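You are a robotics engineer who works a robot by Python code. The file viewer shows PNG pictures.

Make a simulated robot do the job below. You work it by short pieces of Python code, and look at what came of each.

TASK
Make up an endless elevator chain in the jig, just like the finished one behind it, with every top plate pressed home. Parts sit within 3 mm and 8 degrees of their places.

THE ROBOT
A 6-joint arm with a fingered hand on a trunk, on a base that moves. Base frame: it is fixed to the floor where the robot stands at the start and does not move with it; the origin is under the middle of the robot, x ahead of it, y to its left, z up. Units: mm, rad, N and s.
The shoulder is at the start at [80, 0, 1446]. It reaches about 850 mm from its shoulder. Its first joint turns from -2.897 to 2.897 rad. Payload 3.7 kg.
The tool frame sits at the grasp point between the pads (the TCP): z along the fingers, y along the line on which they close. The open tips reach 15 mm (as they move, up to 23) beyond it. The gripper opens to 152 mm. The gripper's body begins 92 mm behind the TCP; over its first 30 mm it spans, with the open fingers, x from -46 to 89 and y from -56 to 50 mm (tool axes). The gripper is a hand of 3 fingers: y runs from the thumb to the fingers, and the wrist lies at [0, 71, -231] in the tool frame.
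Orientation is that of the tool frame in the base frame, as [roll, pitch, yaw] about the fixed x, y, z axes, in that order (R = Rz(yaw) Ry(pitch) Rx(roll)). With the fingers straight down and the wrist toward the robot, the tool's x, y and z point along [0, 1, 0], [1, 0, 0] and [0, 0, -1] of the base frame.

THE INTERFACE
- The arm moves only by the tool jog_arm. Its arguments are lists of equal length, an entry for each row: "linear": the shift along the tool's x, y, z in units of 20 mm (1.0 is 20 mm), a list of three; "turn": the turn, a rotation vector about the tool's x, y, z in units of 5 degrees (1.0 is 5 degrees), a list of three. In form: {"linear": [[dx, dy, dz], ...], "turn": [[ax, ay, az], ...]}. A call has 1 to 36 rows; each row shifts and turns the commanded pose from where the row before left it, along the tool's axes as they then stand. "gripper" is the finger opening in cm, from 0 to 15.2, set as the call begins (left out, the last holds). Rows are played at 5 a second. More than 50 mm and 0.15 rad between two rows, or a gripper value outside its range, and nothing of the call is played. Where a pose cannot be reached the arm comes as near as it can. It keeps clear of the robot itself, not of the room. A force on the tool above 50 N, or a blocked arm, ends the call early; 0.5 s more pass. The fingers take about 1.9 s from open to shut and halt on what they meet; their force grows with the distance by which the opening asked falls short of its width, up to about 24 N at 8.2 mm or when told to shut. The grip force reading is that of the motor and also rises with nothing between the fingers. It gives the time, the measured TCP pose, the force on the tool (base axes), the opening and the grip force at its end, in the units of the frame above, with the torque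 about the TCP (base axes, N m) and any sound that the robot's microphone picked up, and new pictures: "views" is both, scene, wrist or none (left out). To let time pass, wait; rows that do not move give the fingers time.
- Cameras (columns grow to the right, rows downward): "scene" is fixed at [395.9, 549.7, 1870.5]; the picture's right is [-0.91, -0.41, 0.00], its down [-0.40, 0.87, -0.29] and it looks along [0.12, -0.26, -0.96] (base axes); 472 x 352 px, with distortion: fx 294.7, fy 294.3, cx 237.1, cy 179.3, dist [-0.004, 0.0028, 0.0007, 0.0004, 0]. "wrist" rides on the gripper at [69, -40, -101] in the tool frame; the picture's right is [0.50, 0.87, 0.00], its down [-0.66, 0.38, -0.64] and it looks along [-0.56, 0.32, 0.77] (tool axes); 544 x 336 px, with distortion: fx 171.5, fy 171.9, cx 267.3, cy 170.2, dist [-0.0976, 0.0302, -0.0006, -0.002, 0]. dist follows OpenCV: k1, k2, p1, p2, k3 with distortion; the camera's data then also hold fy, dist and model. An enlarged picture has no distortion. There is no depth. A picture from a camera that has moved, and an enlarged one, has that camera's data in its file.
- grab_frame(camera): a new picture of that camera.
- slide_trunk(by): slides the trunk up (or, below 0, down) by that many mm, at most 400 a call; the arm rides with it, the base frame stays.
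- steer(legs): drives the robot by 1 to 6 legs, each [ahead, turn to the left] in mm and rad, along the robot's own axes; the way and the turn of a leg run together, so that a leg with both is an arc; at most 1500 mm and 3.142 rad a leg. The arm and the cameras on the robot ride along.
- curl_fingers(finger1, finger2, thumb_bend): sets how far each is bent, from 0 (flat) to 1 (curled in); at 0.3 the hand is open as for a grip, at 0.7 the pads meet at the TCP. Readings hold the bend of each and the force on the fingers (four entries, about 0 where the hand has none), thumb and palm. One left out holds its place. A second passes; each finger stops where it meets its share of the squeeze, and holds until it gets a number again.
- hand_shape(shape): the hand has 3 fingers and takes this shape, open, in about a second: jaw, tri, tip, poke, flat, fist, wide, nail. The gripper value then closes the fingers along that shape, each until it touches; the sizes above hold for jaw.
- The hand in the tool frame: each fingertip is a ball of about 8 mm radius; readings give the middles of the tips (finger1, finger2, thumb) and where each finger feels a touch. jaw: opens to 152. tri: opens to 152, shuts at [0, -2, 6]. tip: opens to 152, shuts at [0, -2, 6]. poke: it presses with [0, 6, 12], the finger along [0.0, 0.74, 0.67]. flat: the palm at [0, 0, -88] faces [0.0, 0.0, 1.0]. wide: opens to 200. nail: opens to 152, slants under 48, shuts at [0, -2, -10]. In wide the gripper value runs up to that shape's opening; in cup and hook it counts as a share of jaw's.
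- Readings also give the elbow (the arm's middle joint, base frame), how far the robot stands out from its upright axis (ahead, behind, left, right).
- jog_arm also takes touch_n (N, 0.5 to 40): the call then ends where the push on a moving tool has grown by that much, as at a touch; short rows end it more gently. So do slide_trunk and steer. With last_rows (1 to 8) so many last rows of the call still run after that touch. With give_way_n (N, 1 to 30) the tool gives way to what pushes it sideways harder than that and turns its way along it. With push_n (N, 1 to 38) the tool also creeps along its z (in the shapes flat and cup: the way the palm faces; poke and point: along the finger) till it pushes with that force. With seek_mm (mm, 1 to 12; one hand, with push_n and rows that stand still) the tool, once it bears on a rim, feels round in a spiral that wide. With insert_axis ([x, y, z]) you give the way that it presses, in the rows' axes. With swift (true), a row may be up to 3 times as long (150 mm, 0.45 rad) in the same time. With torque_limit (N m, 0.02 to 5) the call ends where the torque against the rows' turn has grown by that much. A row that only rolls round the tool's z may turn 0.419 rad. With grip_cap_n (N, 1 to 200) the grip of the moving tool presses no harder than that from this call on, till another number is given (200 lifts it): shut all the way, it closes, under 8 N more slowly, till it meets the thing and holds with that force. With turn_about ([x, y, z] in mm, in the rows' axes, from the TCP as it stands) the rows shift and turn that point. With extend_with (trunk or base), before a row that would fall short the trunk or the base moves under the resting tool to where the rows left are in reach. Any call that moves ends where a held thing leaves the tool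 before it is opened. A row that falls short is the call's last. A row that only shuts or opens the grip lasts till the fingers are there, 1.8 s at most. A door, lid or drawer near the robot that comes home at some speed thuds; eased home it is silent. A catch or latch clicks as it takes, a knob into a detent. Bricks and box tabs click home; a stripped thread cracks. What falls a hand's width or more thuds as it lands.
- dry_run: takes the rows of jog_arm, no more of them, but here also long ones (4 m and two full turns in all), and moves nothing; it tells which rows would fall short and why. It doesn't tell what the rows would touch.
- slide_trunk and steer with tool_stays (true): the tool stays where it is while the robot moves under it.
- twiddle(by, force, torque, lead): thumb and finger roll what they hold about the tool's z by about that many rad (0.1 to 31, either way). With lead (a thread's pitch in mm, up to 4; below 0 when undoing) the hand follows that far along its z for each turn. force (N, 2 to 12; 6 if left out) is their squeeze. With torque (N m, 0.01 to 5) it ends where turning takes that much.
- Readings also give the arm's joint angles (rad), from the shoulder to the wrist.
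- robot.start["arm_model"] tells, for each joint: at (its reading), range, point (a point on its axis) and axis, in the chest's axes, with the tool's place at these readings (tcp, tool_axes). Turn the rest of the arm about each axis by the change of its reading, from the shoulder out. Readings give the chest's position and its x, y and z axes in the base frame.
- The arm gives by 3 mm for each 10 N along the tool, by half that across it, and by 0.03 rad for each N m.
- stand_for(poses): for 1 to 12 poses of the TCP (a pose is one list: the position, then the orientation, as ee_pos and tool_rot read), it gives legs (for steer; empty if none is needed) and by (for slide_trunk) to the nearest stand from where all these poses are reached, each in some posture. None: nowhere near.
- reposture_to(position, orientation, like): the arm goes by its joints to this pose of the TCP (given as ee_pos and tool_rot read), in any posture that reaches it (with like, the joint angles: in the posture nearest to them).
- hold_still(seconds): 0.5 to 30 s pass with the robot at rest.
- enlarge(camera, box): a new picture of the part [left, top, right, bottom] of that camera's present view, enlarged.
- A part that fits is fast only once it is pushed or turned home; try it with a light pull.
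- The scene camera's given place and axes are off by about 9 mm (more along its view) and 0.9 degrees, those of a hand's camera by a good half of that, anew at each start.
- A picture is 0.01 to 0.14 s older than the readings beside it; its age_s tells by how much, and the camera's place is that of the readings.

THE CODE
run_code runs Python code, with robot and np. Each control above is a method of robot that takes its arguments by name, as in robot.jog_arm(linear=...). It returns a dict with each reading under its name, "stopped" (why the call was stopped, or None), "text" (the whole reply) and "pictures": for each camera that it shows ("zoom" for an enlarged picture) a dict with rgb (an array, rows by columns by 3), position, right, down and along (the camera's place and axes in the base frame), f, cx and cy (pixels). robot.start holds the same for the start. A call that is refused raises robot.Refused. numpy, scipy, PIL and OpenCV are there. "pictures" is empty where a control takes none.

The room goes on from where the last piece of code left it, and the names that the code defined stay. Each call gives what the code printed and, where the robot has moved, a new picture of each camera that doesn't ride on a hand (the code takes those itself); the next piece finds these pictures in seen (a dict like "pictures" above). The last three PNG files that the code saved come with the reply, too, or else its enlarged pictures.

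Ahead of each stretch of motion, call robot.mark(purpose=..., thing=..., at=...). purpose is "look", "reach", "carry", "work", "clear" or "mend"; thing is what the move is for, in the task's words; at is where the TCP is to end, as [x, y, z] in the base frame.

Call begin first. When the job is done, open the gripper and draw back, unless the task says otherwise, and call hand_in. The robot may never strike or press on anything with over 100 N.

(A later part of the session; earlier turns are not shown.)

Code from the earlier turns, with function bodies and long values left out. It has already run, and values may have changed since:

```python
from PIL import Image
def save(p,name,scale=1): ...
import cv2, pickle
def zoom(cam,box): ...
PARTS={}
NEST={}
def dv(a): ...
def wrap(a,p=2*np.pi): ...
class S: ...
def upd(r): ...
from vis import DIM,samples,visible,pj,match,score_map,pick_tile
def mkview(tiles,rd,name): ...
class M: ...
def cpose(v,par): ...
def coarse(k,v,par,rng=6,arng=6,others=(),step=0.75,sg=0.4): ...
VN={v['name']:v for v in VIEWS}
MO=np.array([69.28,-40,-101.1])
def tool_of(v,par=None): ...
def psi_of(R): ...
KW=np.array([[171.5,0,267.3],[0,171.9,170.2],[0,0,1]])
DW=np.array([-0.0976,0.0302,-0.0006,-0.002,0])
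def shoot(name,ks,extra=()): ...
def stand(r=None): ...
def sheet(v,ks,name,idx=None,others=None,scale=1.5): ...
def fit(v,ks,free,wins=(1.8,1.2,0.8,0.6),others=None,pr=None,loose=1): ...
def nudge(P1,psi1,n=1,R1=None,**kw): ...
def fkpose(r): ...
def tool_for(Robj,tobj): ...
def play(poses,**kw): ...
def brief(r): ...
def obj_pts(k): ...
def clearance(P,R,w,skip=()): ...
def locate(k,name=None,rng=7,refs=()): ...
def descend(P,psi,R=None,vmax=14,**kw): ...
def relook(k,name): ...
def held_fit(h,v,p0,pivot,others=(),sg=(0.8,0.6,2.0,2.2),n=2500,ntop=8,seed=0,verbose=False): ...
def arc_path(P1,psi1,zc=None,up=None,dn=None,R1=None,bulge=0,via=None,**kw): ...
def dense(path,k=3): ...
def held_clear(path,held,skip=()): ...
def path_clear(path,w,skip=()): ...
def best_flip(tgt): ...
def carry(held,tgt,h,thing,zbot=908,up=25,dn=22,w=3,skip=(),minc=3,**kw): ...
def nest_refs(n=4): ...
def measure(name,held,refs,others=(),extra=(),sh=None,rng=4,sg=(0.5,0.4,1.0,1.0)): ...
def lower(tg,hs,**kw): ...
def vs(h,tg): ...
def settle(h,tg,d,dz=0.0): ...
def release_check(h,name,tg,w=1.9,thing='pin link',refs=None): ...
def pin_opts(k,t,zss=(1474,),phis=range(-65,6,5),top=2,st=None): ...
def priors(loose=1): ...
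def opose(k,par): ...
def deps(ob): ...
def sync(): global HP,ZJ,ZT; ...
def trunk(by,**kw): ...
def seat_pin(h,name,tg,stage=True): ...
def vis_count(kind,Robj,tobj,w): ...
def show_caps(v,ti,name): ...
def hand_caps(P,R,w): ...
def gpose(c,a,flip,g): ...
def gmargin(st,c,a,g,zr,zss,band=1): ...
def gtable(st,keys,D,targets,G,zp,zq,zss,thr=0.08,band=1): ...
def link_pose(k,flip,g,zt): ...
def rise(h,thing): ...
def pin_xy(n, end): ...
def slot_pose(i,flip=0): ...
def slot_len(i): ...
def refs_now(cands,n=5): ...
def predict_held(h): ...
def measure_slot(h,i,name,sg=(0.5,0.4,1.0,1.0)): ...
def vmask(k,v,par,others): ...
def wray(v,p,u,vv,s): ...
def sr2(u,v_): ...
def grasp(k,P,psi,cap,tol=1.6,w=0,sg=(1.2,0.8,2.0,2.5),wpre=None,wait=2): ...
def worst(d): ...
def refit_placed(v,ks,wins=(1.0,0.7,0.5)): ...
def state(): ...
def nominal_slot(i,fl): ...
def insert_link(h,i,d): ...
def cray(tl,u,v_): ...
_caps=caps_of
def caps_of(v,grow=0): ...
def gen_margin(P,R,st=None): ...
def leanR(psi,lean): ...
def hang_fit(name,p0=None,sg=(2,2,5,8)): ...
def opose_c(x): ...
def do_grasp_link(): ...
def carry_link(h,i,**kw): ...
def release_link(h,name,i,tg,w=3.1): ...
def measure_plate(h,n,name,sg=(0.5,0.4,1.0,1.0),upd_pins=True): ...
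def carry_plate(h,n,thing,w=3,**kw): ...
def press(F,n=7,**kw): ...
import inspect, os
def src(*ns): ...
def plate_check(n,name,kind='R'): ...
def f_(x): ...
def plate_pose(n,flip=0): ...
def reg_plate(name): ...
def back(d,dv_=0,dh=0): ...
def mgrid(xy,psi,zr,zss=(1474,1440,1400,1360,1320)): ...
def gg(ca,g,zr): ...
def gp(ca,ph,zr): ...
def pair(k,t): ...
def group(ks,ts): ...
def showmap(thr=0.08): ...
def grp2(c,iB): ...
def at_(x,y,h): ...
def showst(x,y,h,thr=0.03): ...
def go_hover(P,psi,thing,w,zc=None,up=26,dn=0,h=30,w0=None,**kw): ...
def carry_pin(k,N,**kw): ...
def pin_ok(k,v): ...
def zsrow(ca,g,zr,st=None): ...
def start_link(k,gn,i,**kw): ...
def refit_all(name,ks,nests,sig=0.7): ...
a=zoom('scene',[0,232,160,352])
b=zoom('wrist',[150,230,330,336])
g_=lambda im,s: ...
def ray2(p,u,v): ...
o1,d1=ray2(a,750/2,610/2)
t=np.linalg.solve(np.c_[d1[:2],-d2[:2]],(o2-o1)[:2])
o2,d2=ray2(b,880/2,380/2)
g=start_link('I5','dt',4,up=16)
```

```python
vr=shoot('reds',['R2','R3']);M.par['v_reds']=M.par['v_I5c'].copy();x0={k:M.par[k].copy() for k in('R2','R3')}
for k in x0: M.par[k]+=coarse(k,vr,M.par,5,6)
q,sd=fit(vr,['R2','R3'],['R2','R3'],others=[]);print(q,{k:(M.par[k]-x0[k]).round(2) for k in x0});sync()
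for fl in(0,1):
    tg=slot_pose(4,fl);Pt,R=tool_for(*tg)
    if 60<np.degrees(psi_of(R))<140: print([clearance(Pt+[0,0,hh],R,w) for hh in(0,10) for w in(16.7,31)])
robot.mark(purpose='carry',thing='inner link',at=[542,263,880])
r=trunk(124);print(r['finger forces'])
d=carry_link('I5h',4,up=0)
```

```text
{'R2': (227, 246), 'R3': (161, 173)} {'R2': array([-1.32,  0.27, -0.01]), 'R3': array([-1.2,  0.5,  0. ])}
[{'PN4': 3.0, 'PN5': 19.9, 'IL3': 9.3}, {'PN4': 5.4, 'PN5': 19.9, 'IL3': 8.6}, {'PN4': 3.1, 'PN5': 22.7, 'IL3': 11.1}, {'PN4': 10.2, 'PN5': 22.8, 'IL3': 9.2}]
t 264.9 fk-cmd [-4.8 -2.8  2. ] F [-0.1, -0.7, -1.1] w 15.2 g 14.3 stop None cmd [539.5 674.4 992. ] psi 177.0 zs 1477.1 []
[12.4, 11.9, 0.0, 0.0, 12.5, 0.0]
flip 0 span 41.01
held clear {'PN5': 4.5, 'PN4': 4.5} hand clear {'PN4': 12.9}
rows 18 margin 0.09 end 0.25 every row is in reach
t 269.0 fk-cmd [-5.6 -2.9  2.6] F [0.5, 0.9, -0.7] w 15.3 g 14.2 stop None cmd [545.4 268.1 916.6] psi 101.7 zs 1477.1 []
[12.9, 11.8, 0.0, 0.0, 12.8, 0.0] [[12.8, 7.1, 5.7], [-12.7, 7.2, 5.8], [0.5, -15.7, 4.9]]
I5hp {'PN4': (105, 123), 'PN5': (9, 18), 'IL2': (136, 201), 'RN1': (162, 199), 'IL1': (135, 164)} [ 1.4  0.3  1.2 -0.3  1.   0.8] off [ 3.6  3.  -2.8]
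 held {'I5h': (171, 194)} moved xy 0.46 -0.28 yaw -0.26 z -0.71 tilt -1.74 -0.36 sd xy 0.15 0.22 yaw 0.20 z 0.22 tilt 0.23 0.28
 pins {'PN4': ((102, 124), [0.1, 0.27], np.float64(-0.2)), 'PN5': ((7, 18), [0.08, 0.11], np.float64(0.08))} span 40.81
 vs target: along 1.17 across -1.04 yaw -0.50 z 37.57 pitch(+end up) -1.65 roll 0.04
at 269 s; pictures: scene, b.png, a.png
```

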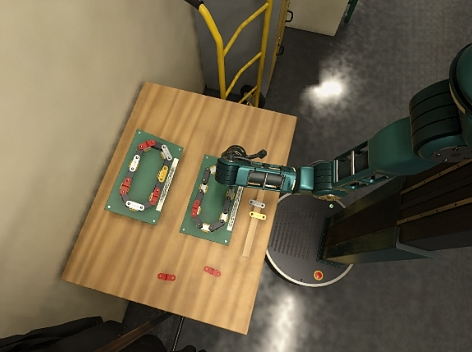

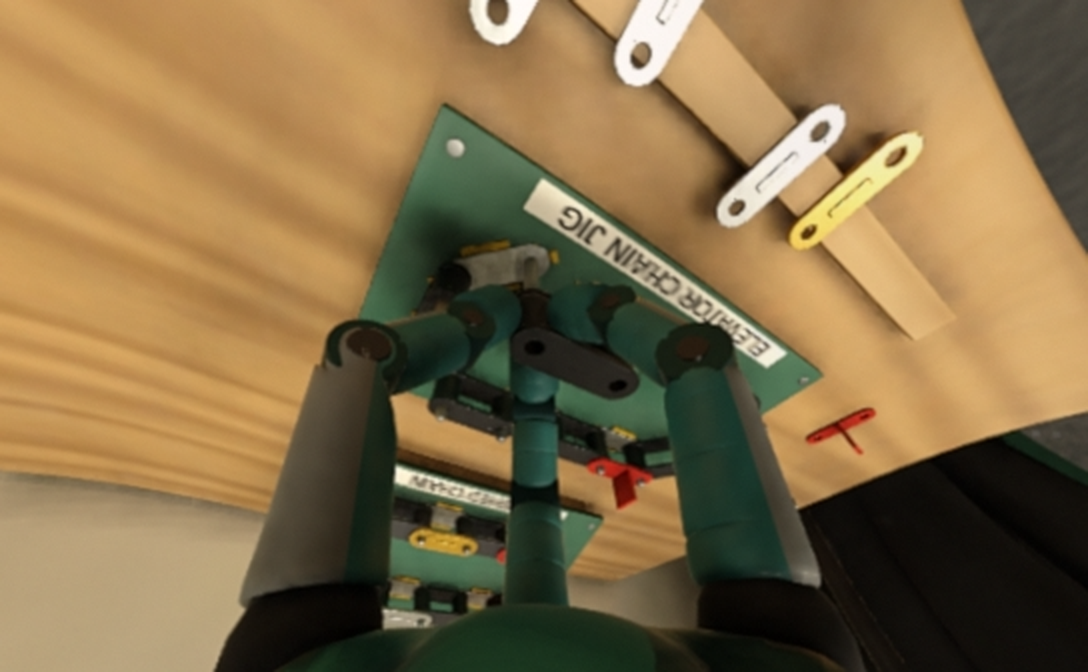

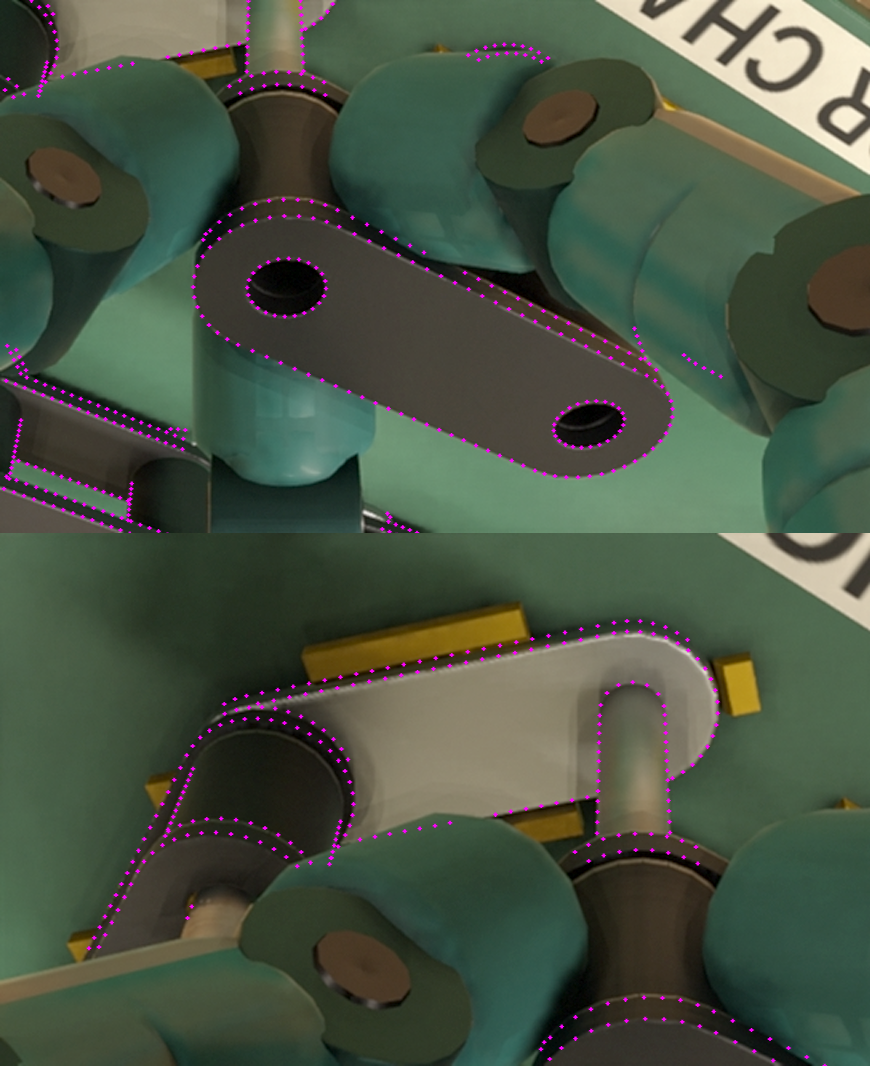

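```python
h='I5h';v=refit_all('B3',['PN4','IL3','IL2','IL1','PN2'],['N4','N2','N1'],0.5);v=measure_slot(h,4,h+'q');tg=slot_pose(4,S.fl);d=vs(h,tg)
insert_link(h,4,d)
```

```text
{'PN4': (100, 123), 'IL3': (81, 105), 'IL2': (178, 202), 'IL1': (146, 163), 'PN2': (35, 47), 'N4': (29, 41), 'N1': (35, 36)} [ 2.9  2.6 -2.2]
IL1 0.14 1.04 0.29 | IL2 0.02 1.15 -0.14 | IL3 -0.54 -0.47 0.47 | IL5 -0.49 0.16 0.13 | IL6 0.22 0.49 0.26 | IL7 0.22 -0.31 -0.36 | PN1 0.48 -0.25 1.03 | PN2 0.28 0.50 -0.14 | PN3 -0.30 0.26 -1.31 | PN4 0.16 -0.54 -0.91 | PN5 0.26 0.14 0.38 | PN6 -0.07 -0.15 -0.18 | PN7 -0.03 -0.23 -1.16 | RN1 0.65 -0.32 1.41 | 
I5hq {'PN4': (99, 121), 'PN5': (8, 20), 'IL2': (176, 202), 'RN1': (161, 199), 'IL1': (143, 163)} [2.3 0.4 0.9 1.  3.2 2.1] off [ 2.9  2.7 -2.3]
 held {'I5h': (168, 194)} moved xy 0.01 -0.00 yaw 0.01 z 0.00 tilt 0.01 -0.01 sd xy 0.15 0.22 yaw 0.19 z 0.21 tilt 0.22 0.28
 pins {'PN4': ((101, 123), [-0.09, -0.04], np.float64(0.02)), 'PN5': ((7, 20), [-0.03, -0.02], np.float64(-0.03))} span 40.83
 vs target: along 1.18 across -1.30 yaw -0.81 z 37.17 pitch(+end up) -1.54 roll 0.04
t 270.1 fk-cmd [-5.8 -3.7  2.3] F [-0.3, 0.1, -1.7] w 15.3 g 14.5 stop None cmd [544.6 266.3 913.9] psi 102.5 zs 1477.1 []
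I5hs {'PN4': (88, 105), 'IL2': (189, 206), 'RN1': (156, 197), 'IL1': (141, 159)} [ 1.8  0.5 -0.7  1.4  2.5  1.8] off [ 2.7  2.9 -2.3]
 held {'I5h': (164, 194)} moved xy 0.01 -0.02 yaw -0.01 z 0.02 tilt -0.08 -0.02 sd xy 0.15 0.23 yaw 0.20 z 0.21 tilt 0.23 0.28
 pins {'PN4': ((90, 108), [-0.09, 0.07], np.float64(-0.04)), 'PN5': (None, [0.0, 0.0], np.float64(0.0))} span 40.74
 vs target: along -0.37 across -0.23 yaw 0.08 z 34.91 pitch(+end up) -0.41 roll 0.13
t 272.0 fk-cmd [-4.6 -3.1  2.8] F [-0.5, 0.3, -1.0] w 15.1 g 14.0 stop None cmd [544.3 266.4 892.8] psi 102.4 zs 1477.1 []
I5hu {'PN4': (72, 80), 'IL2': (194, 210), 'RN1': (152, 194), 'IL1': (156, 169)} [2.9 1.  1.2 0.1 4.5 0.5] off [ 2.1  2.7 -3. ]
 held {'I5h': (173, 194)} moved xy -0.05 -0.12 yaw -0.05 z 0.05 tilt -0.16 -0.07 sd xy 0.15 0.23 yaw 0.20 z 0.21 tilt 0.22 0.28
 pins {'PN4': ((73, 80), [-0.09, -0.16], np.float64(0.1)), 'PN5': (None, [0.0, 0.0], np.float64(0.0))} span 40.90
 vs target: along 0.49 across -0.74 yaw 0.53 z 14.59 pitch(+end up) 0.03 roll -0.31
t 273.5 fk-cmd [-3.9 -2.7  3.7] F [0.5, 0.5, -1.6] w 15.5 g 14.4 stop None cmd [543.6 265.8 878.5] psi 101.9 zs 1477.1 []
fk z above cmd 0.9089962513935461
t 274.6 fk-cmd [-4.8 -3.7  3.3] F [-0.2, 0.2, 1.1] w 31.7 g 0.1 stop None cmd [543.6 265.8 878.5] psi 101.9 zs 1477.1 []
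 pins {'PN4': ((71, 98), [0.05, -0.12], np.float64(0.45)), 'PN5': ((38, 61), [0.2, 0.1], np.float64(-0.39))} span 41.20
{'PN4': (71, 98), 'PN5': (38, 61), 'IL2': (196, 211), 'RN1': (173, 192), 'IL1': (153, 176)} {'IL4': (173, 194)}
 vs target: along 0.05 across 0.17 yaw -0.23 z 0.33 pitch(+end up) -0.12 roll 0.04
{'PN4': (73, 99), 'PN5': (43, 62), 'IL4': (168, 193)}
IL1 0.14 1.04 0.29 | IL2 0.02 1.15 -0.14 | IL3 -0.54 -0.47 0.47 | IL4 0.18 0.13 -0.19 | IL5 -0.49 0.16 0.13 | IL6 0.22 0.49 0.26 | IL7 0.22 -0.31 -0.36 | PN1 0.48 -0.25 1.03 | PN2 0.28 0.50 -0.14 | PN3 -0.30 0.26 -1.31 | PN4 0.29 -0.07 0.09 | PN5 0.25 0.05 -0.19 | PN6 -0.07 -0.15 -0.18 | PN7 -0.03 -0.23 -1.16 | RN1 0.65 -0.32 1.41 |
at 275 s; pictures: scene, a.png
```

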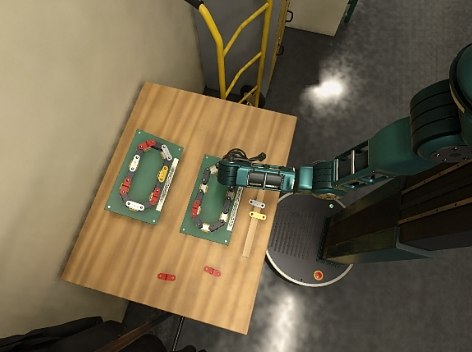

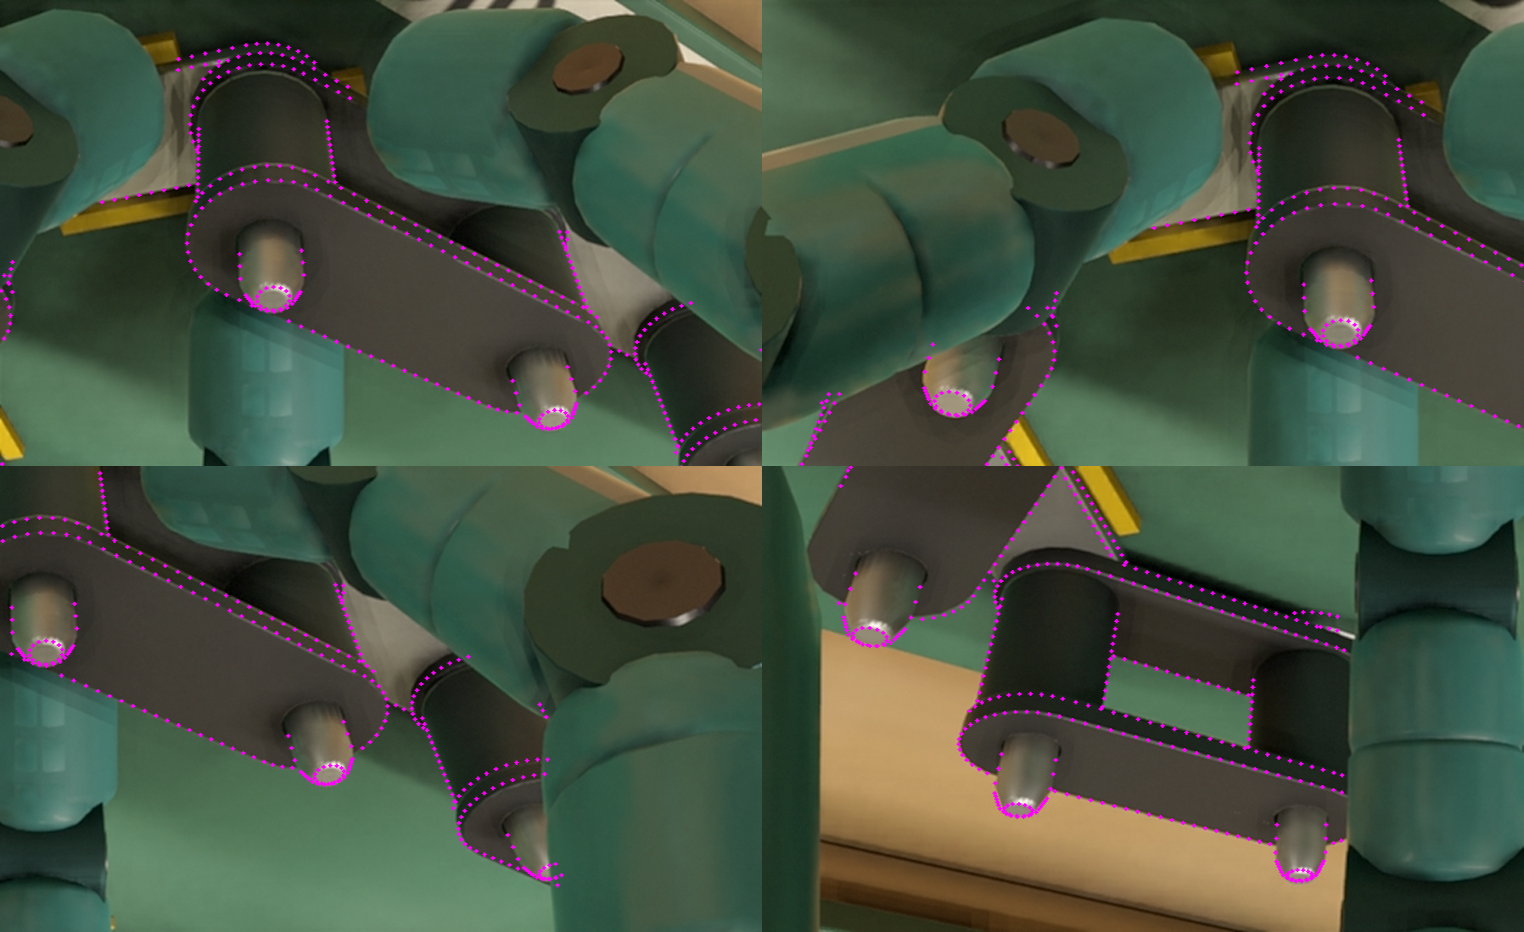

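```python
sync()
def gs(phi,c):  # plate axis at phi (deg) from tool x, centre c given in the plate's axes
    a=np.radians(phi);return (phi,np.array([[np.cos(a),-np.sin(a)],[np.sin(a),np.cos(a)]])@np.array(c,float))
GS={'at':gs(0,(0,-5.8)),'a1':gs(120,(0,-5.8)),'a2':gs(240,(0,-5.8))}
GT={'t2':gs(150,(12,0)),'tt':gs(270,(12,0)),'t1':gs(30,(12,0))}
print(GS,GT);ZL=(1478,1440,1400,1360)
for n,g in {**GS,**GT}.items():
    print(n,' '.join('%s%s'%(k,zsrow(PARTS[k],g,(866,900))) for k in('S1','S2','S3','Y')));print('    ',' '.join('%s%s'%(t,zsrow(NEST[t],g,(896,912))) for t in('N2','N4','N7','N5')))
```

```text
{'at': (0, array([ 0. , -5.8])), 'a1': (120, array([5.02294734, 2.9       ])), 'a2': (240, array([-5.02294734,  2.9       ]))} {'t2': (150, array([-10.39230485,   6.        ])), 'tt': (270, array([-2.20436424e-15, -1.20000000e+01])), 't1': (30, array([10.39230485,  6.        ]))}
at S1[0.01, -0.1, -0.21, -0.32] S2[0.27, 0.16, 0.05, -0.07] S3[0.3, 0.19, 0.07, -0.04] Y[-0.03, -0.15, -0.26, -0.37]
     N2[0.01, -0.01, -0.02, -0.03] N4[-0.08, -0.2, -0.32, -0.43] N7[0.16, 0.06, -0.06, -0.17] N5[0.05, 0.03, 0.01, -0.0]
a1 S1[-0.34, -0.48, -0.62, -0.76] S2[-0.23, -0.36, -0.48, -0.6] S3[-0.21, -0.33, -0.46, -0.57] Y[-0.35, -0.49, -0.64, -0.78]
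     N2[0.48, 0.51, 0.39, 0.28] N4[0.13, 0.1, 0.08, 0.05] N7[-0.1, -0.15, -0.33, -0.48] N5[0.46, 0.35, 0.24, 0.13]
a2 S1[0.25, 0.25, 0.27, 0.24] S2[-0.1, -0.11, -0.1, -0.03] S3[0.12, 0.12, 0.14, 0.18] Y[0.31, 0.31, 0.32, 0.25]
     N2[0.02, 0.02, -0.12, -0.24] N4[0.44, 0.33, 0.22, 0.11] N7[0.7, 0.58, 0.47, 0.35] N5[-0.1, -0.22, -0.33, -0.44]
t2 S1[-0.22, -0.35, -0.47, -0.59] S2[-0.02, -0.13, -0.25, -0.36] S3[0.01, -0.1, -0.22, -0.32] Y[-0.25, -0.38, -0.51, -0.63]
     N2[0.66, 0.59, 0.53, 0.47] N4[-0.24, -0.38, -0.52, -0.65] N7[0.05, -0.13, -0.28, -0.41] N5[0.67, 0.6, 0.52, 0.38]
tt S1[-0.02, -0.02, -0.01, 0.06] S2[-0.35, -0.49, -0.64, -0.78] S3[-0.33, -0.47, -0.61, -0.76] Y[0.05, 0.05, 0.06, 0.12]
     N2[0.21, 0.22, 0.11, 0.0] N4[0.73, 0.61, 0.48, 0.35] N7[0.45, 0.39, 0.34, 0.3] N5[0.14, 0.03, -0.08, -0.18]
t1 S1[0.35, 0.24, 0.12, 0.0] S2[0.21, 0.21, 0.23, 0.24] S3[0.41, 0.41, 0.41, 0.28] Y[0.29, 0.18, 0.07, -0.05]
     N2[-0.18, -0.03, -0.23, -0.38] N4[0.17, 0.06, -0.05, -0.15] N7[0.38, 0.33, 0.22, 0.11] N5[-0.23, -0.37, -0.51, -0.63]
at 275 s; pictures: none, as the robot has not moved
```

```python
ZR=M.par['ZR'][0]=860.6;k='S2';m,f,zs,psi=gmargin(stand(),*PARTS[k],GS['at'],(866,900),(1477,));print(m,f,np.degrees(psi))
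P,psi=link_pose(k,f,GS['at'],ZR+7);S.job=(k,'at',7,f)
r=go_hover(P,psi,'steel top plate',3.4,up=36,h=58)
if r:
    print(clearance(S.P-S.off,S.R,152))
    v,g=locate(k,refs=['S3']);sheet(v,v['oth'],'a.png',scale=1.3)
```

```text
0.27 1 103.94429718678313
clear {'PN4': 10.0, 'IL3': 9.1, 'IL4': 2.7}
rows 10 margin 0.19 end 0.2 every row is in reach
t 277.0 fk-cmd [-3.8 -3.9  3.3] F [0.5, 0.0, 0.2] w 35.3 g 0.0 stop None cmd [431.3 238.5 922.1] psi 104.0 zs 1477.1 []
{}
S2a {'S2': (130, 130), 'S3': (143, 143)} moved [-0.2 -0. ] 0.2 view [ 0.2 -0.2  0.4 -0.3 -3.1  0.8] off [ 1.5  3.6 -3. ] 0.24
at 277 s; pictures: scene, b.png, a.png
```

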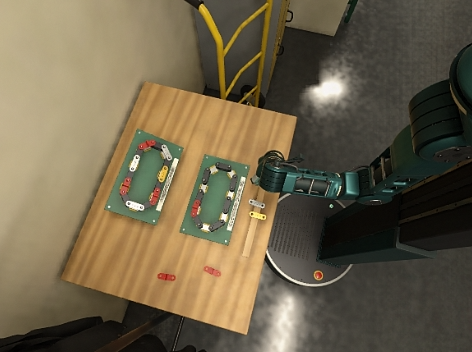

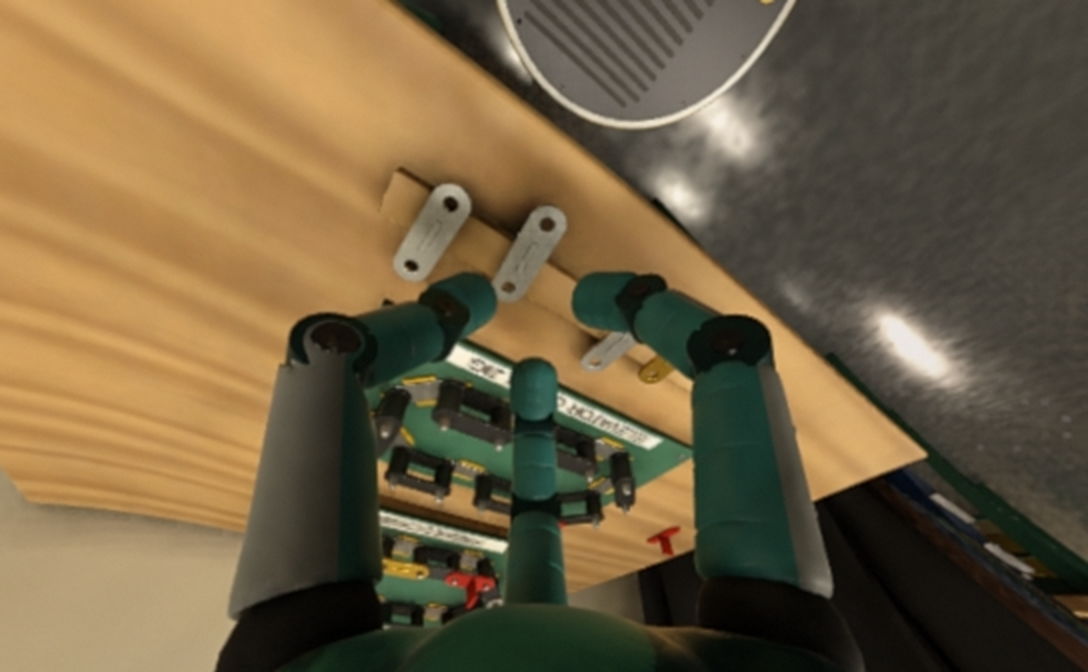

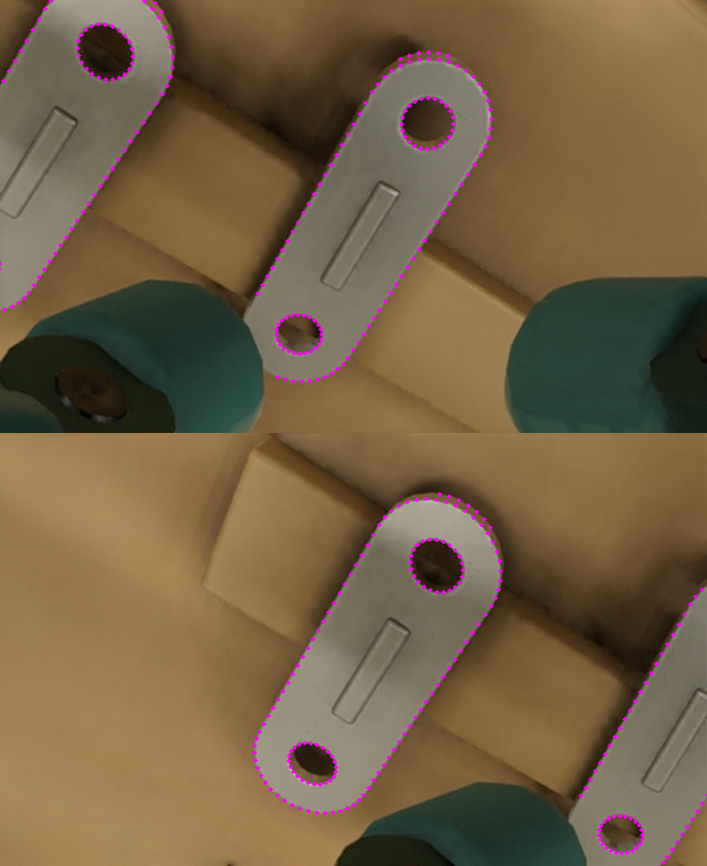

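```python
robot.mark(purpose='reach',thing='steel top plate',at=(S.P-[0,0,58]).tolist())
r=upd(robot.hand_shape(shape='nail'));print(r['text'])
P,psi=link_pose(k,f,GS['at'],ZR+7)
P1=P+S.off+[0,0,30];r=nudge(P1,psi+S.dpsi,n=9,gripper=3.4,views='wrist');print(r['text']);save(r['pictures']['wrist'],'b.png',2.5)
```

```text
clock: 277.9
ee_pos: [427.7, 235.1, 925.4]
tool_rot: [3.141, 0.004, -2.901]
contact_force: [0.4, 0.2, 0.3]
moment: [-0.02, -0.03, -0.04]
grip_width: 141.6
grasp_force: 0.0
shape: nail
bend: [0.31, 0.31, 0.33]
finger forces: [0.0, 0.0, 0.0, 0.0, 0.1, 0.0]
fingertips: [[71.8, 40.8, 7.1], [-70.9, 41.6, 6.0], [0.2, -83.4, 7.0]]
joint angles: [-0.209, -0.19, 0.0, 1.972, -0.714, -1.806, -1.611]
elbow: [163.5, 209.3, 1137.6]
trunk travel left (down, up): [-838.0, 2.0]
robot x, y, heading: [116.5, 207.7, 0.148]
stands out: [396.0, 268.0, 304.0, 304.0]
chest position: [112.5, 207.4, 1477.1]
chest axes: [[0.9882, 0.1531, 0.0], [-0.1531, 0.9882, 0.0], [0.0, 0.0, 1.0]]
clock: 280.3
ee_pos: [428.6, 236.1, 896.7]
tool_rot: [3.14, 0.004, -2.893]
contact_force: [0.1, 0.4, 0.8]
moment: [0.03, -0.04, 0.01]
grip_width: 34.0
grasp_force: 0.0
shape: nail
bend: [0.66, 0.67, 0.52]
finger forces: [0.1, 0.1, 0.0, 0.0, 0.1, 0.0]
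fingertips: [[21.9, 13.0, -10.0], [-21.9, 12.4, -9.6], [-0.4, -28.5, -8.1]]
joint angles: [-0.215, -0.194, 0.0, 1.868, -0.7, -1.724, -1.539]
elbow: [163.0, 210.7, 1135.4]
joints allow a turn about the tool's z of: [0.349, -1.222]
trunk travel left (down, up): [-838.0, 2.0]
robot x, y, heading: [116.5, 207.7, 0.148]
stands out: [385.0, 268.0, 304.0, 304.0]
chest position: [112.5, 207.4, 1477.1]
chest axes: [[0.9882, 0.1531, 0.0], [-0.1531, 0.9882, 0.0], [0.0, 0.0, 1.0]]
at 280 s; pictures: scene, b.png
```

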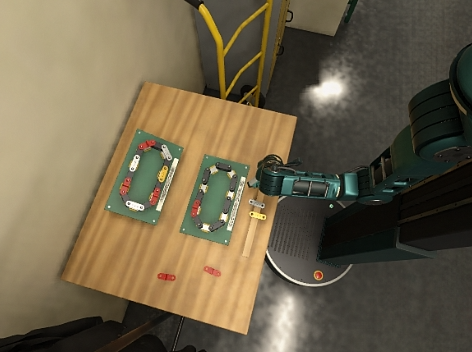

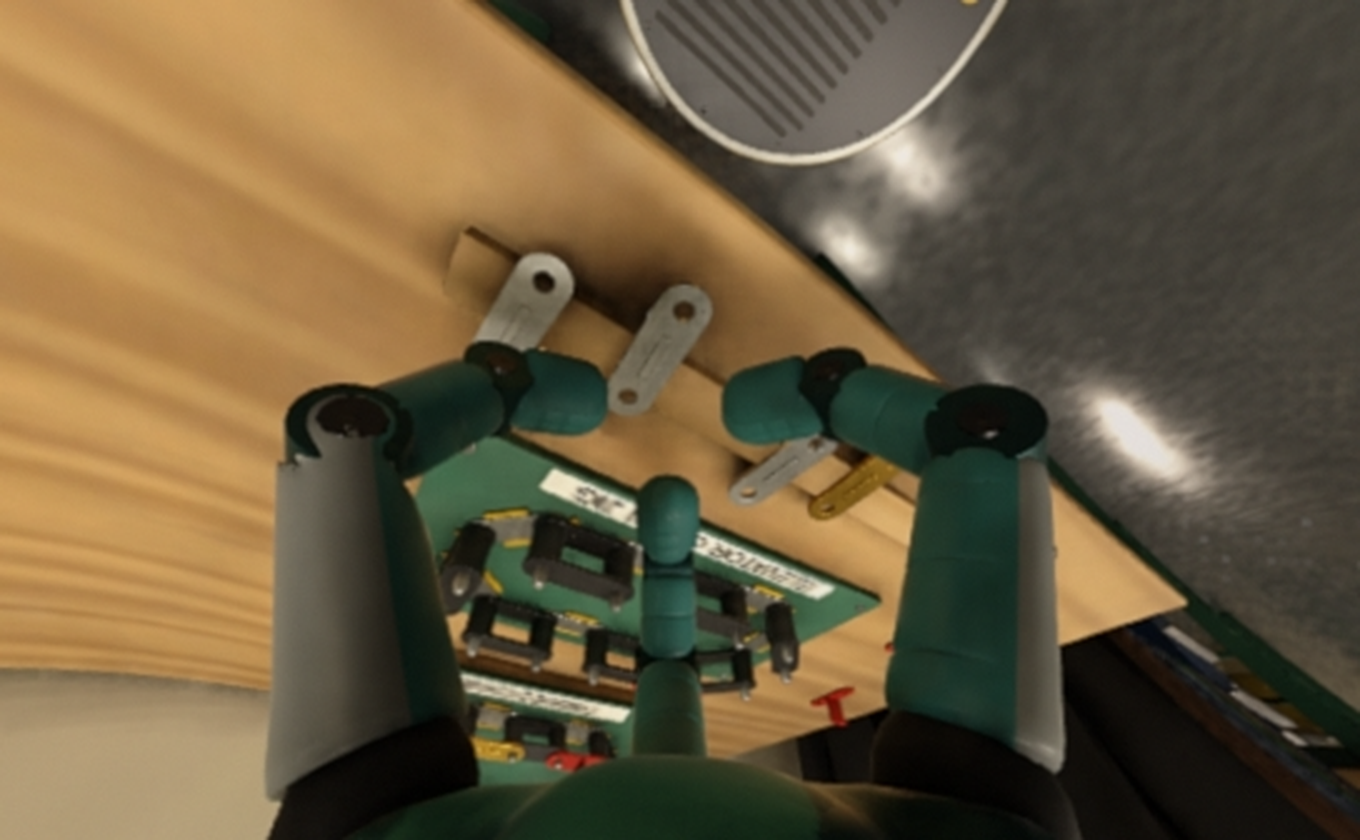

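```python
zz=[zoom('wrist',b) for b in([180,120,272,188],[270,120,362,188],[222,170,314,238])]+[zoom('scene',[240,150,300,195])]
ims=[cv2.resize((255*(z['rgb']/255.)**0.65).astype(np.uint8),(816,600),interpolation=cv2.INTER_CUBIC) for z in zz]
Image.fromarray(np.vstack([np.hstack(ims[:2]),np.hstack(ims[2:])])).save('a.png');print([z['rgb'].shape for z in zz])
```

```text
[(333, 544, 3), (333, 544, 3), (333, 544, 3), (351, 472, 3)]
at 280 s; pictures: a.png
```

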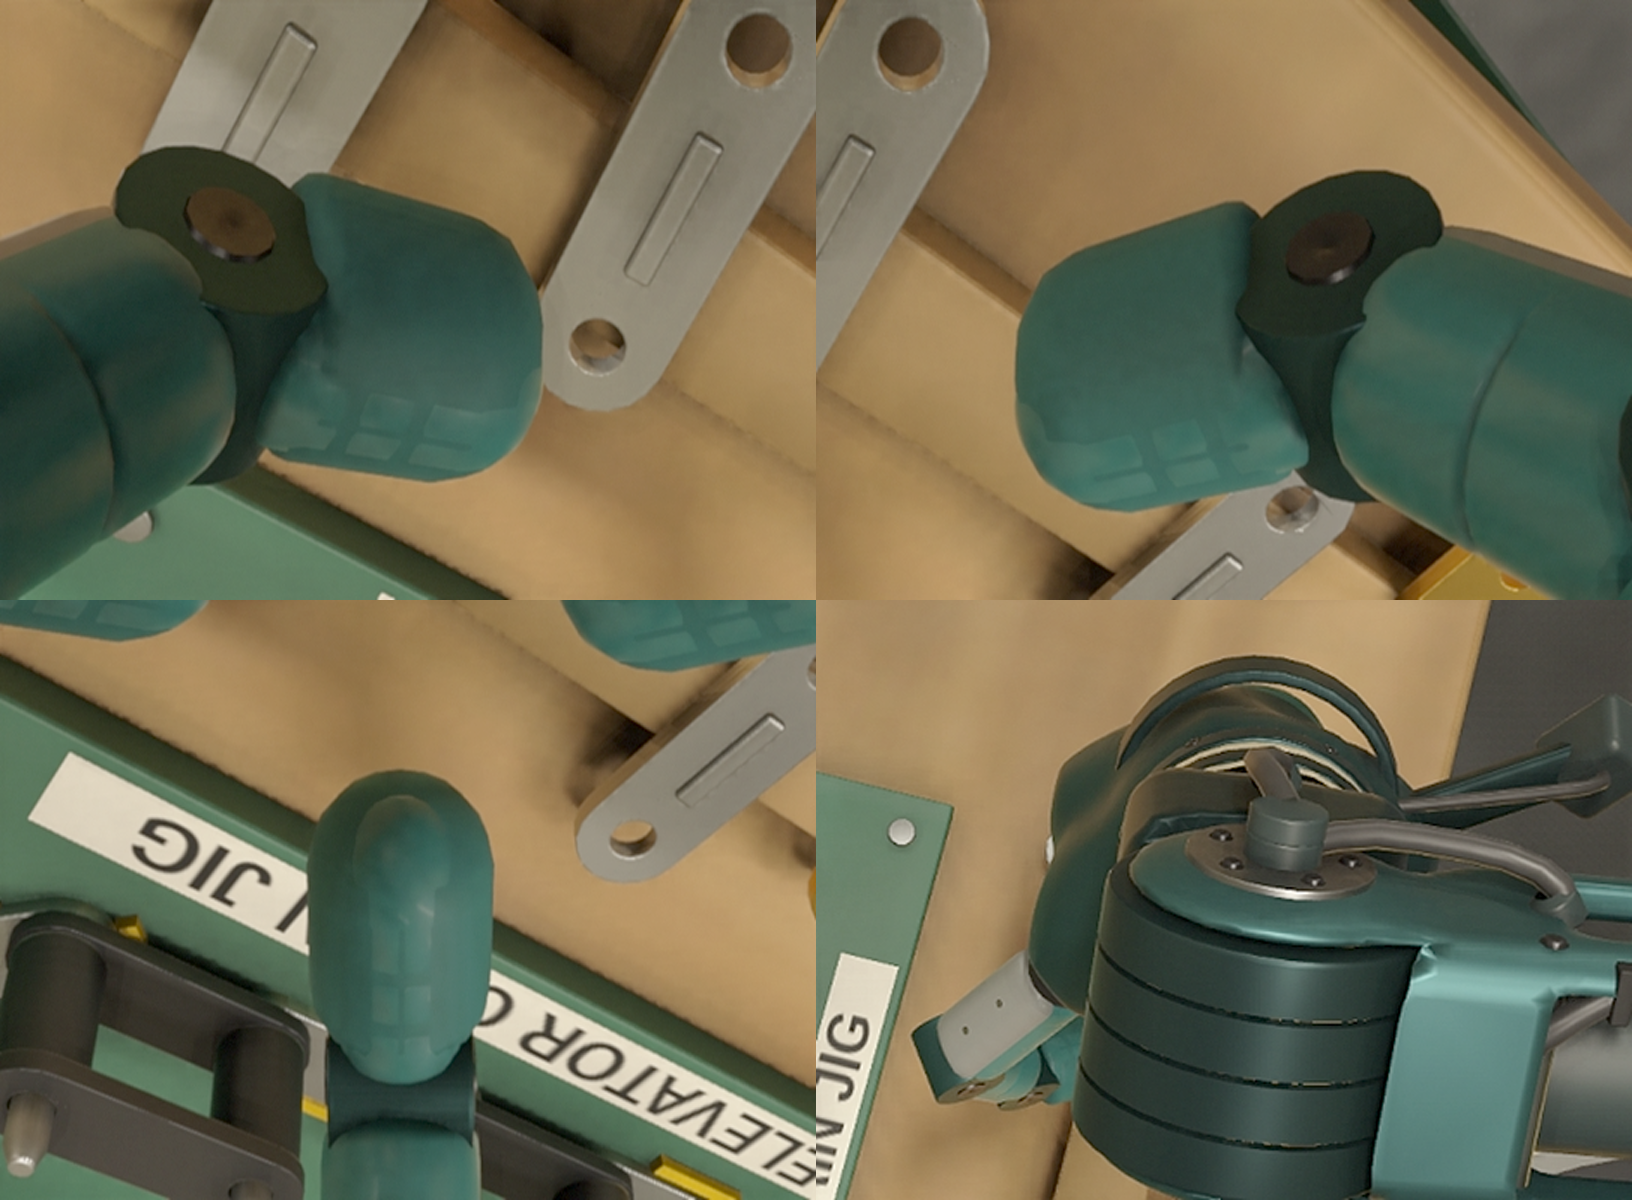

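```python
def caps_nail(rd,P,R,grow=0):
    out=[]
    for i,tip in enumerate(np.array(rd['fingertips'])):
        r=np.hypot(*tip[:2]);a=np.radians([30,150,270][i]);u=np.array([np.cos(a),np.sin(a),0]);z=np.array([0,0,1.]);w=np.cross(z,u)
        dip=u*(r+NL[i][0])+z*(tip[2]+NL[i][1]);kn=u*(r*0.45+NL[i][2])+z*NL[i][3];ba=u*38+z*-100;tp=u*r+z*tip[2]
        for s in(-2.0,2.0):
            for p,q,rr in((tp,dip,8.8),(dip,kn,9.0),(kn,ba,10.5)): out.append((P+R@(p+w*s),P+R@(q+w*s),rr+grow))
    return out
v,Pt,R,q=None,None,None,None
v=shoot('nail0',['S2','S3']);Rc,oc=cpose(v,M.par);Pt,R=tool_of(v)
def toolray(z,u,v_,sx,sy):
    d=Rc@np.array([(u*sx-z['cx'])/z['f'],(v_*sy-z['cy'])/z['f'],1]);return R.T@(oc-Pt),R.T@d
for z,uv,a in((zz[0],(230,222),270),(zz[1],(1330-816,246),30)):
    o,d=toolray(z,*uv,544/816,333/600);u=np.array([np.cos(np.radians(a)),np.sin(np.radians(a)),0]);w=np.cross([0,0,1],u);w*=np.sign(w@o)
    for off in(8,10):
        p=o+d*(off-w@o)/(w@d);print(a,off,'r %.1f z %.1f'%(p@u,p[2]))
p=S.last['pictures']['wrist']
for uv,a in(((352,418),270),((985,420),30)):
    n_=cv2.undistortPoints(np.array([[np.array(uv)/2.5]]),KW,DW)[0,0];o=R.T@(oc-Pt);d=R.T@Rc@np.r_[n_,1];u=np.array([np.cos(np.radians(a)),np.sin(np.radians(a)),0]);w=np.cross([0,0,1],u);w*=np.sign(w@o)
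    p_=o+d*(10-w@o)/(w@d);print('knuckle',a,'r %.1f z %.1f'%(p_@u,p_[2]))
vv=VN['S2a'];Rc,oc=cpose(vv,M.par);U=dv(np.radians(9.3));V=dv(np.radians(99.3))
def w_of(ti,u,v_,z,sc=1.3):
    tl=vv['tiles'][ti];d=Rc@np.array([(u/sc-tl['cx'])/tl['f'],(v_/sc-tl['cy'])/tl['f'],1]);return oc+d*(z-oc[2])/d[2]
for ti,u,v_ in((0,470,285),(0,260,158),(0,160,250),(0,440,410),(1,257,450-433),(1,204,582-433)):
    W=w_of(ti,u,v_,ZR);print((u,v_),'s %.1f t %.1f'%(W[:2]@U,W[:2]@V))
print({k:(round(M.par[k][:2]@U,1),round(M.par[k][:2]@V,1),round(np.degrees(M.par[k][2])-9.3,1)) for k in('S1','S2','S3','Y')})
```

```text
270 8 r 50.0 z -15.2
270 10 r 49.8 z -17.9
30 8 r 48.0 z -16.5
30 10 r 47.8 z -19.1
knuckle 270 r 66.4 z -48.2
knuckle 30 r 66.0 z -48.8
(470, 285) s 459.8 t 178.5
(260, 158) s 460.7 t 138.9
(160, 250) s 483.1 t 133.5
(440, 410) s 482.9 t 189.4
(257, 17) s 459.5 t 85.0
(204, 149) s 481.9 t 84.9
{'S1': (np.float64(477.5), np.float64(237.6), np.float64(-4.1)), 'S2': (np.float64(461.8), np.float64(157.7), np.float64(4.8)), 'S3': (np.float64(479.2), np.float64(111.2), np.float64(-4.0)), 'Y': (np.float64(463.5), np.float64(277.9), np.float64(0.3))}
at 280 s; pictures: 1187_zoom.png, 1188_zoom.png
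```

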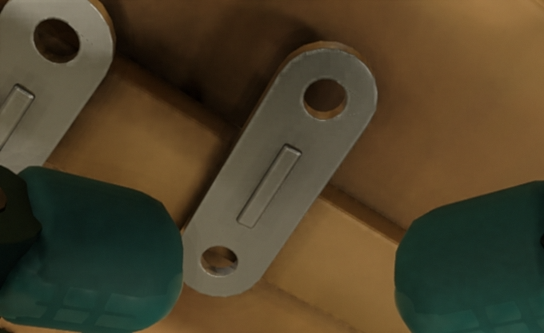

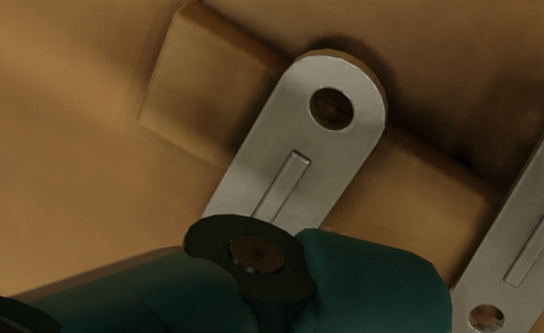

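```python
NL=[(23,-7.5,54.5,-48),(23,-7.5,54.5,-48),(21.5,-8.5,53.5,-48)]
def caps_of(v,grow=0):
    if v.get('nocaps') or v['name']=='scene': return []
    if v['rd'].get('shape')=='nail' and v['rd']['fingertips'][0][2]<-2: return caps_nail(v['rd'],*tool_of(v),grow)
    return _caps(v,grow)
v,g=locate('S2','S2b',rng=3,refs=['S3'])
gN=(0,np.array([7.0,-5.5]));P,psi=link_pose('S2',f,gN,ZR+7)
r=descend(P,psi);brief(r);print(r['fingertips'],r['finger forces'])
v,Pt,R,q=relook('S2','S2g');print(q,'err',(P-Pt).round(2),np.degrees(wrap(psi-psi_of(R))).round(2),'tool z axis',R[:,2].round(3))
p=robot.grab_frame(camera='wrist')['pictures']['wrist'];save(p,'b.png',2.5);sheet(v,v['oth'],'a.png',scale=1.6)
```

```text
S2b {'S2': (135, 135), 'S3': (89, 92)} moved [-0.1 -0. ] 0.1 view [ 0.9  0.5 -0.6  0.7 -1.8  1. ] off [ 1.1  3.3 -2. ] 0.12
t 281.6 fk-cmd [-5.1 -4.4  1.8] F [0.2, 0.4, -0.7] w 34.1 g 0.0 stop None cmd [436.6 240.5 865.6] psi 104.3 zs 1477.1 []
[[21.8, 12.1, -10.6], [-21.9, 12.4, -9.6], [-0.1, -25.7, -9.0]] [0.0, 0.0, 0.1, 0.0, 0.0, 0.1]
{'S2': (133, 136)} err [ 0.64  0.14 -0.15] 0.04 tool z axis [ 0.005  0.003 -1.   ]
at 282 s; pictures: scene, b.png, a.png
```

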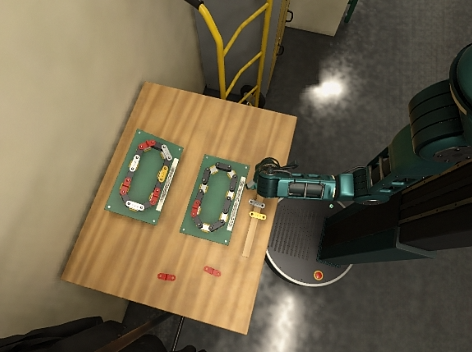

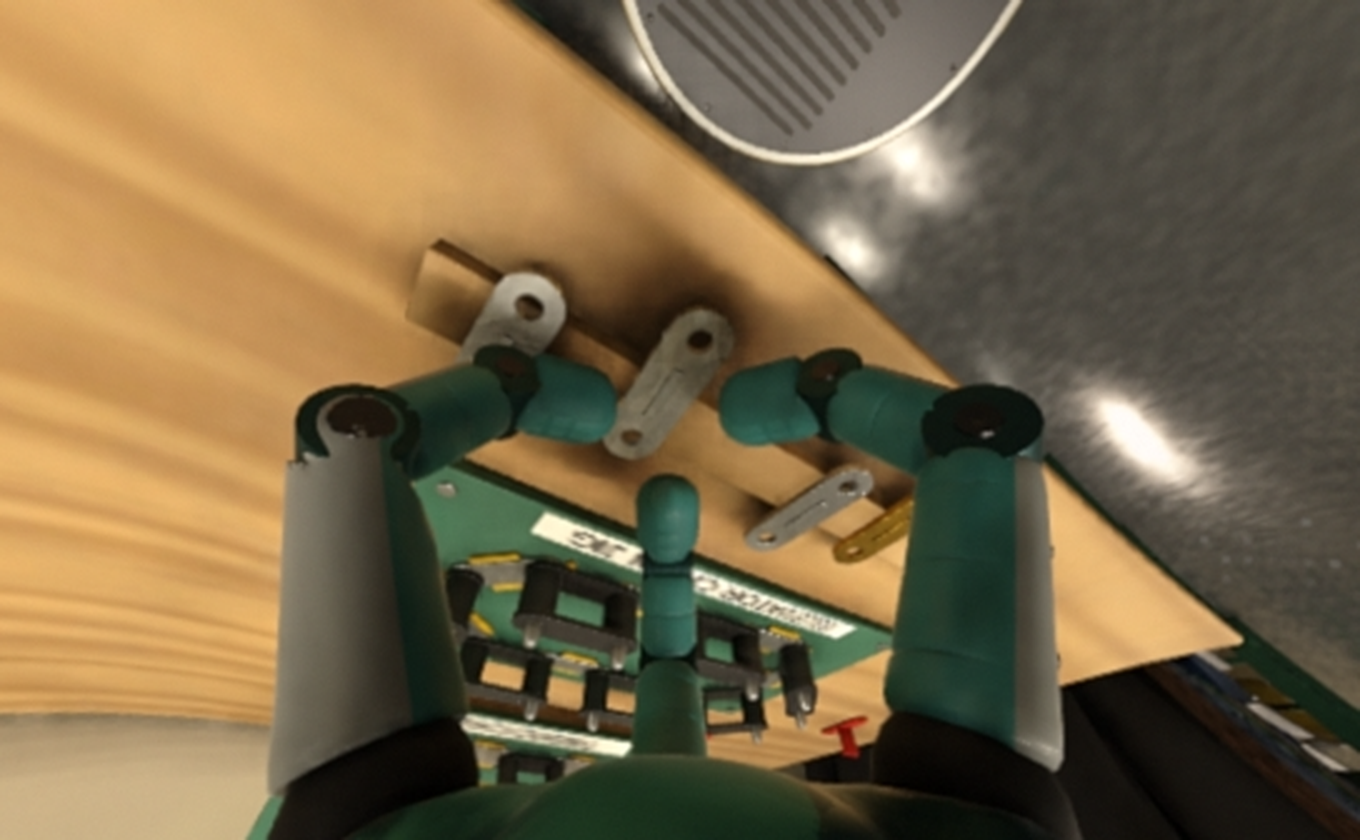

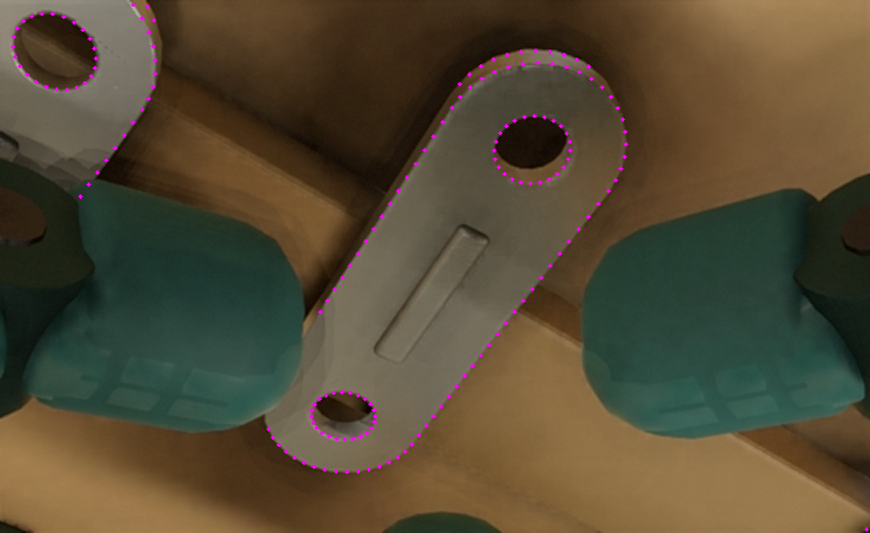

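```python
z0=fkpose(S.last)[0][2];Pt0=Pt.copy();P0=S.P.copy()
r=play([(P0-[0,0,dz],S.R.copy()) for dz in(2,4,5.2,6.4,7.6,8.8,10,11)],touch_n=1.5);brief(r)
if r['stopped']: S.P=P0+(fkpose(r)[0]-fkpose(v['rd'])[0]);S.R=S.R
print('dz',fkpose(r)[0][2]-z0,r['fingertips'],r['finger forces'],r.get('touch'))
v,Pt,R,q=relook('S2','S2t');print(q,'TCP over rail',Pt[2]-ZR,(P-Pt).round(2));sheet(v,v['oth'],'a.png',scale=1.6)
```

```text
t 283.4 fk-cmd [-4.7 -4.2  2.5] F [-0.2, -0.3, 0.0] w 34.1 g 0.0 stop None cmd [436.6 240.5 854.6] psi 104.3 zs 1477.1 []
dz -10.343350157625423 [[21.8, 12.1, -10.6], [-21.9, 12.4, -9.6], [0.3, -25.4, -8.7]] [0.0, 0.0, 0.0, 0.0, 0.2, 0.0] None
{'S2': (158, 162)} TCP over rail -3.2957307225128716 [ 0.39  0.1  10.3 ]
at 283 s; pictures: scene, a.png
```

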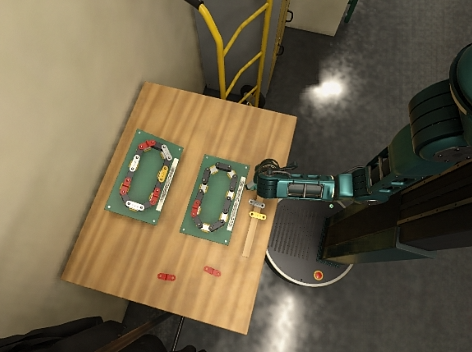

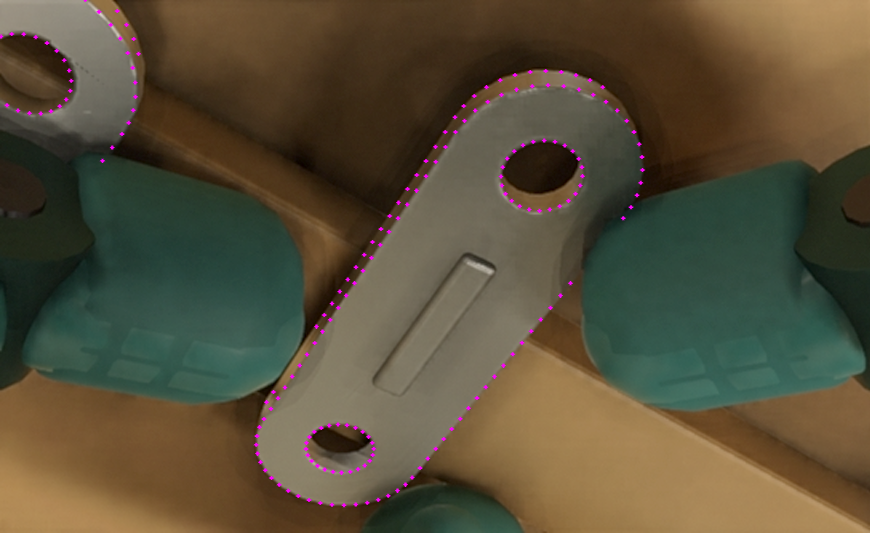

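```python
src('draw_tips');print(M.par['X'],MO)
Rc,oc=cpose(v,M.par);Pt,R=tool_of(v)
def draw_balls(v,ti,sc=2.2,dz=(0,)):
    tl=v['tiles'][ti];im=cv2.resize((255*(tl['rgb']/255.)**0.65).astype(np.uint8),None,fx=sc,fy=sc,interpolation=cv2.INTER_CUBIC);Rc,oc=cpose(v,M.par);Pt,R=tool_of(v)
    for z_,col in zip(dz,((255,0,255),(255,255,0))):
      for t in v['rd']['fingertips']:
        c=Pt+R@(np.array(t)+[0,0,z_]);d=(c-oc)/np.linalg.norm(c-oc);e1=np.cross(d,[0,0,1]);e1/=np.linalg.norm(e1);e2=np.cross(d,e1);th=np.linspace(0,6.28,50)
        for u in pj(tl,Rc,oc,c+8*(np.outer(np.cos(th),e1)+np.outer(np.sin(th),e2)))[0]: cv2.circle(im,(int(u[0]*sc),int(u[1]*sc)),2,col,-1)
    return im
vz=mkview([zoom('wrist',[200,125,340,225])],S.last,'tips');M.par['v_tips']=M.par['v_'+v['name']].copy()
Image.fromarray(draw_balls(vz,0,2.8,(0,-2.6))).save('a.png')
```

```text
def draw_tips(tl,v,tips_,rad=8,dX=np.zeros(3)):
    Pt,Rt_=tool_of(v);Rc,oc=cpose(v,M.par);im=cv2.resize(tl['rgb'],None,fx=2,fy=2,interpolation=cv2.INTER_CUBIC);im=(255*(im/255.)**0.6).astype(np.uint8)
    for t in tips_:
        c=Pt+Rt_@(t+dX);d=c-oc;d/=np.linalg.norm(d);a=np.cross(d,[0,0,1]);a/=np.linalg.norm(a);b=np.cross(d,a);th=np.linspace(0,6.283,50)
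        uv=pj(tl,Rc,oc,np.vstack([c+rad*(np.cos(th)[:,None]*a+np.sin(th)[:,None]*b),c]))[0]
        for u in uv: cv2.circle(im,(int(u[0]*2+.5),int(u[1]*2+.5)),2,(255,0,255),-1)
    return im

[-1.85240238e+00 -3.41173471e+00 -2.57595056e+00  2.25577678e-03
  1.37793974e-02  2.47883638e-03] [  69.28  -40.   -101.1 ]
at 283 s; pictures: a.png
```

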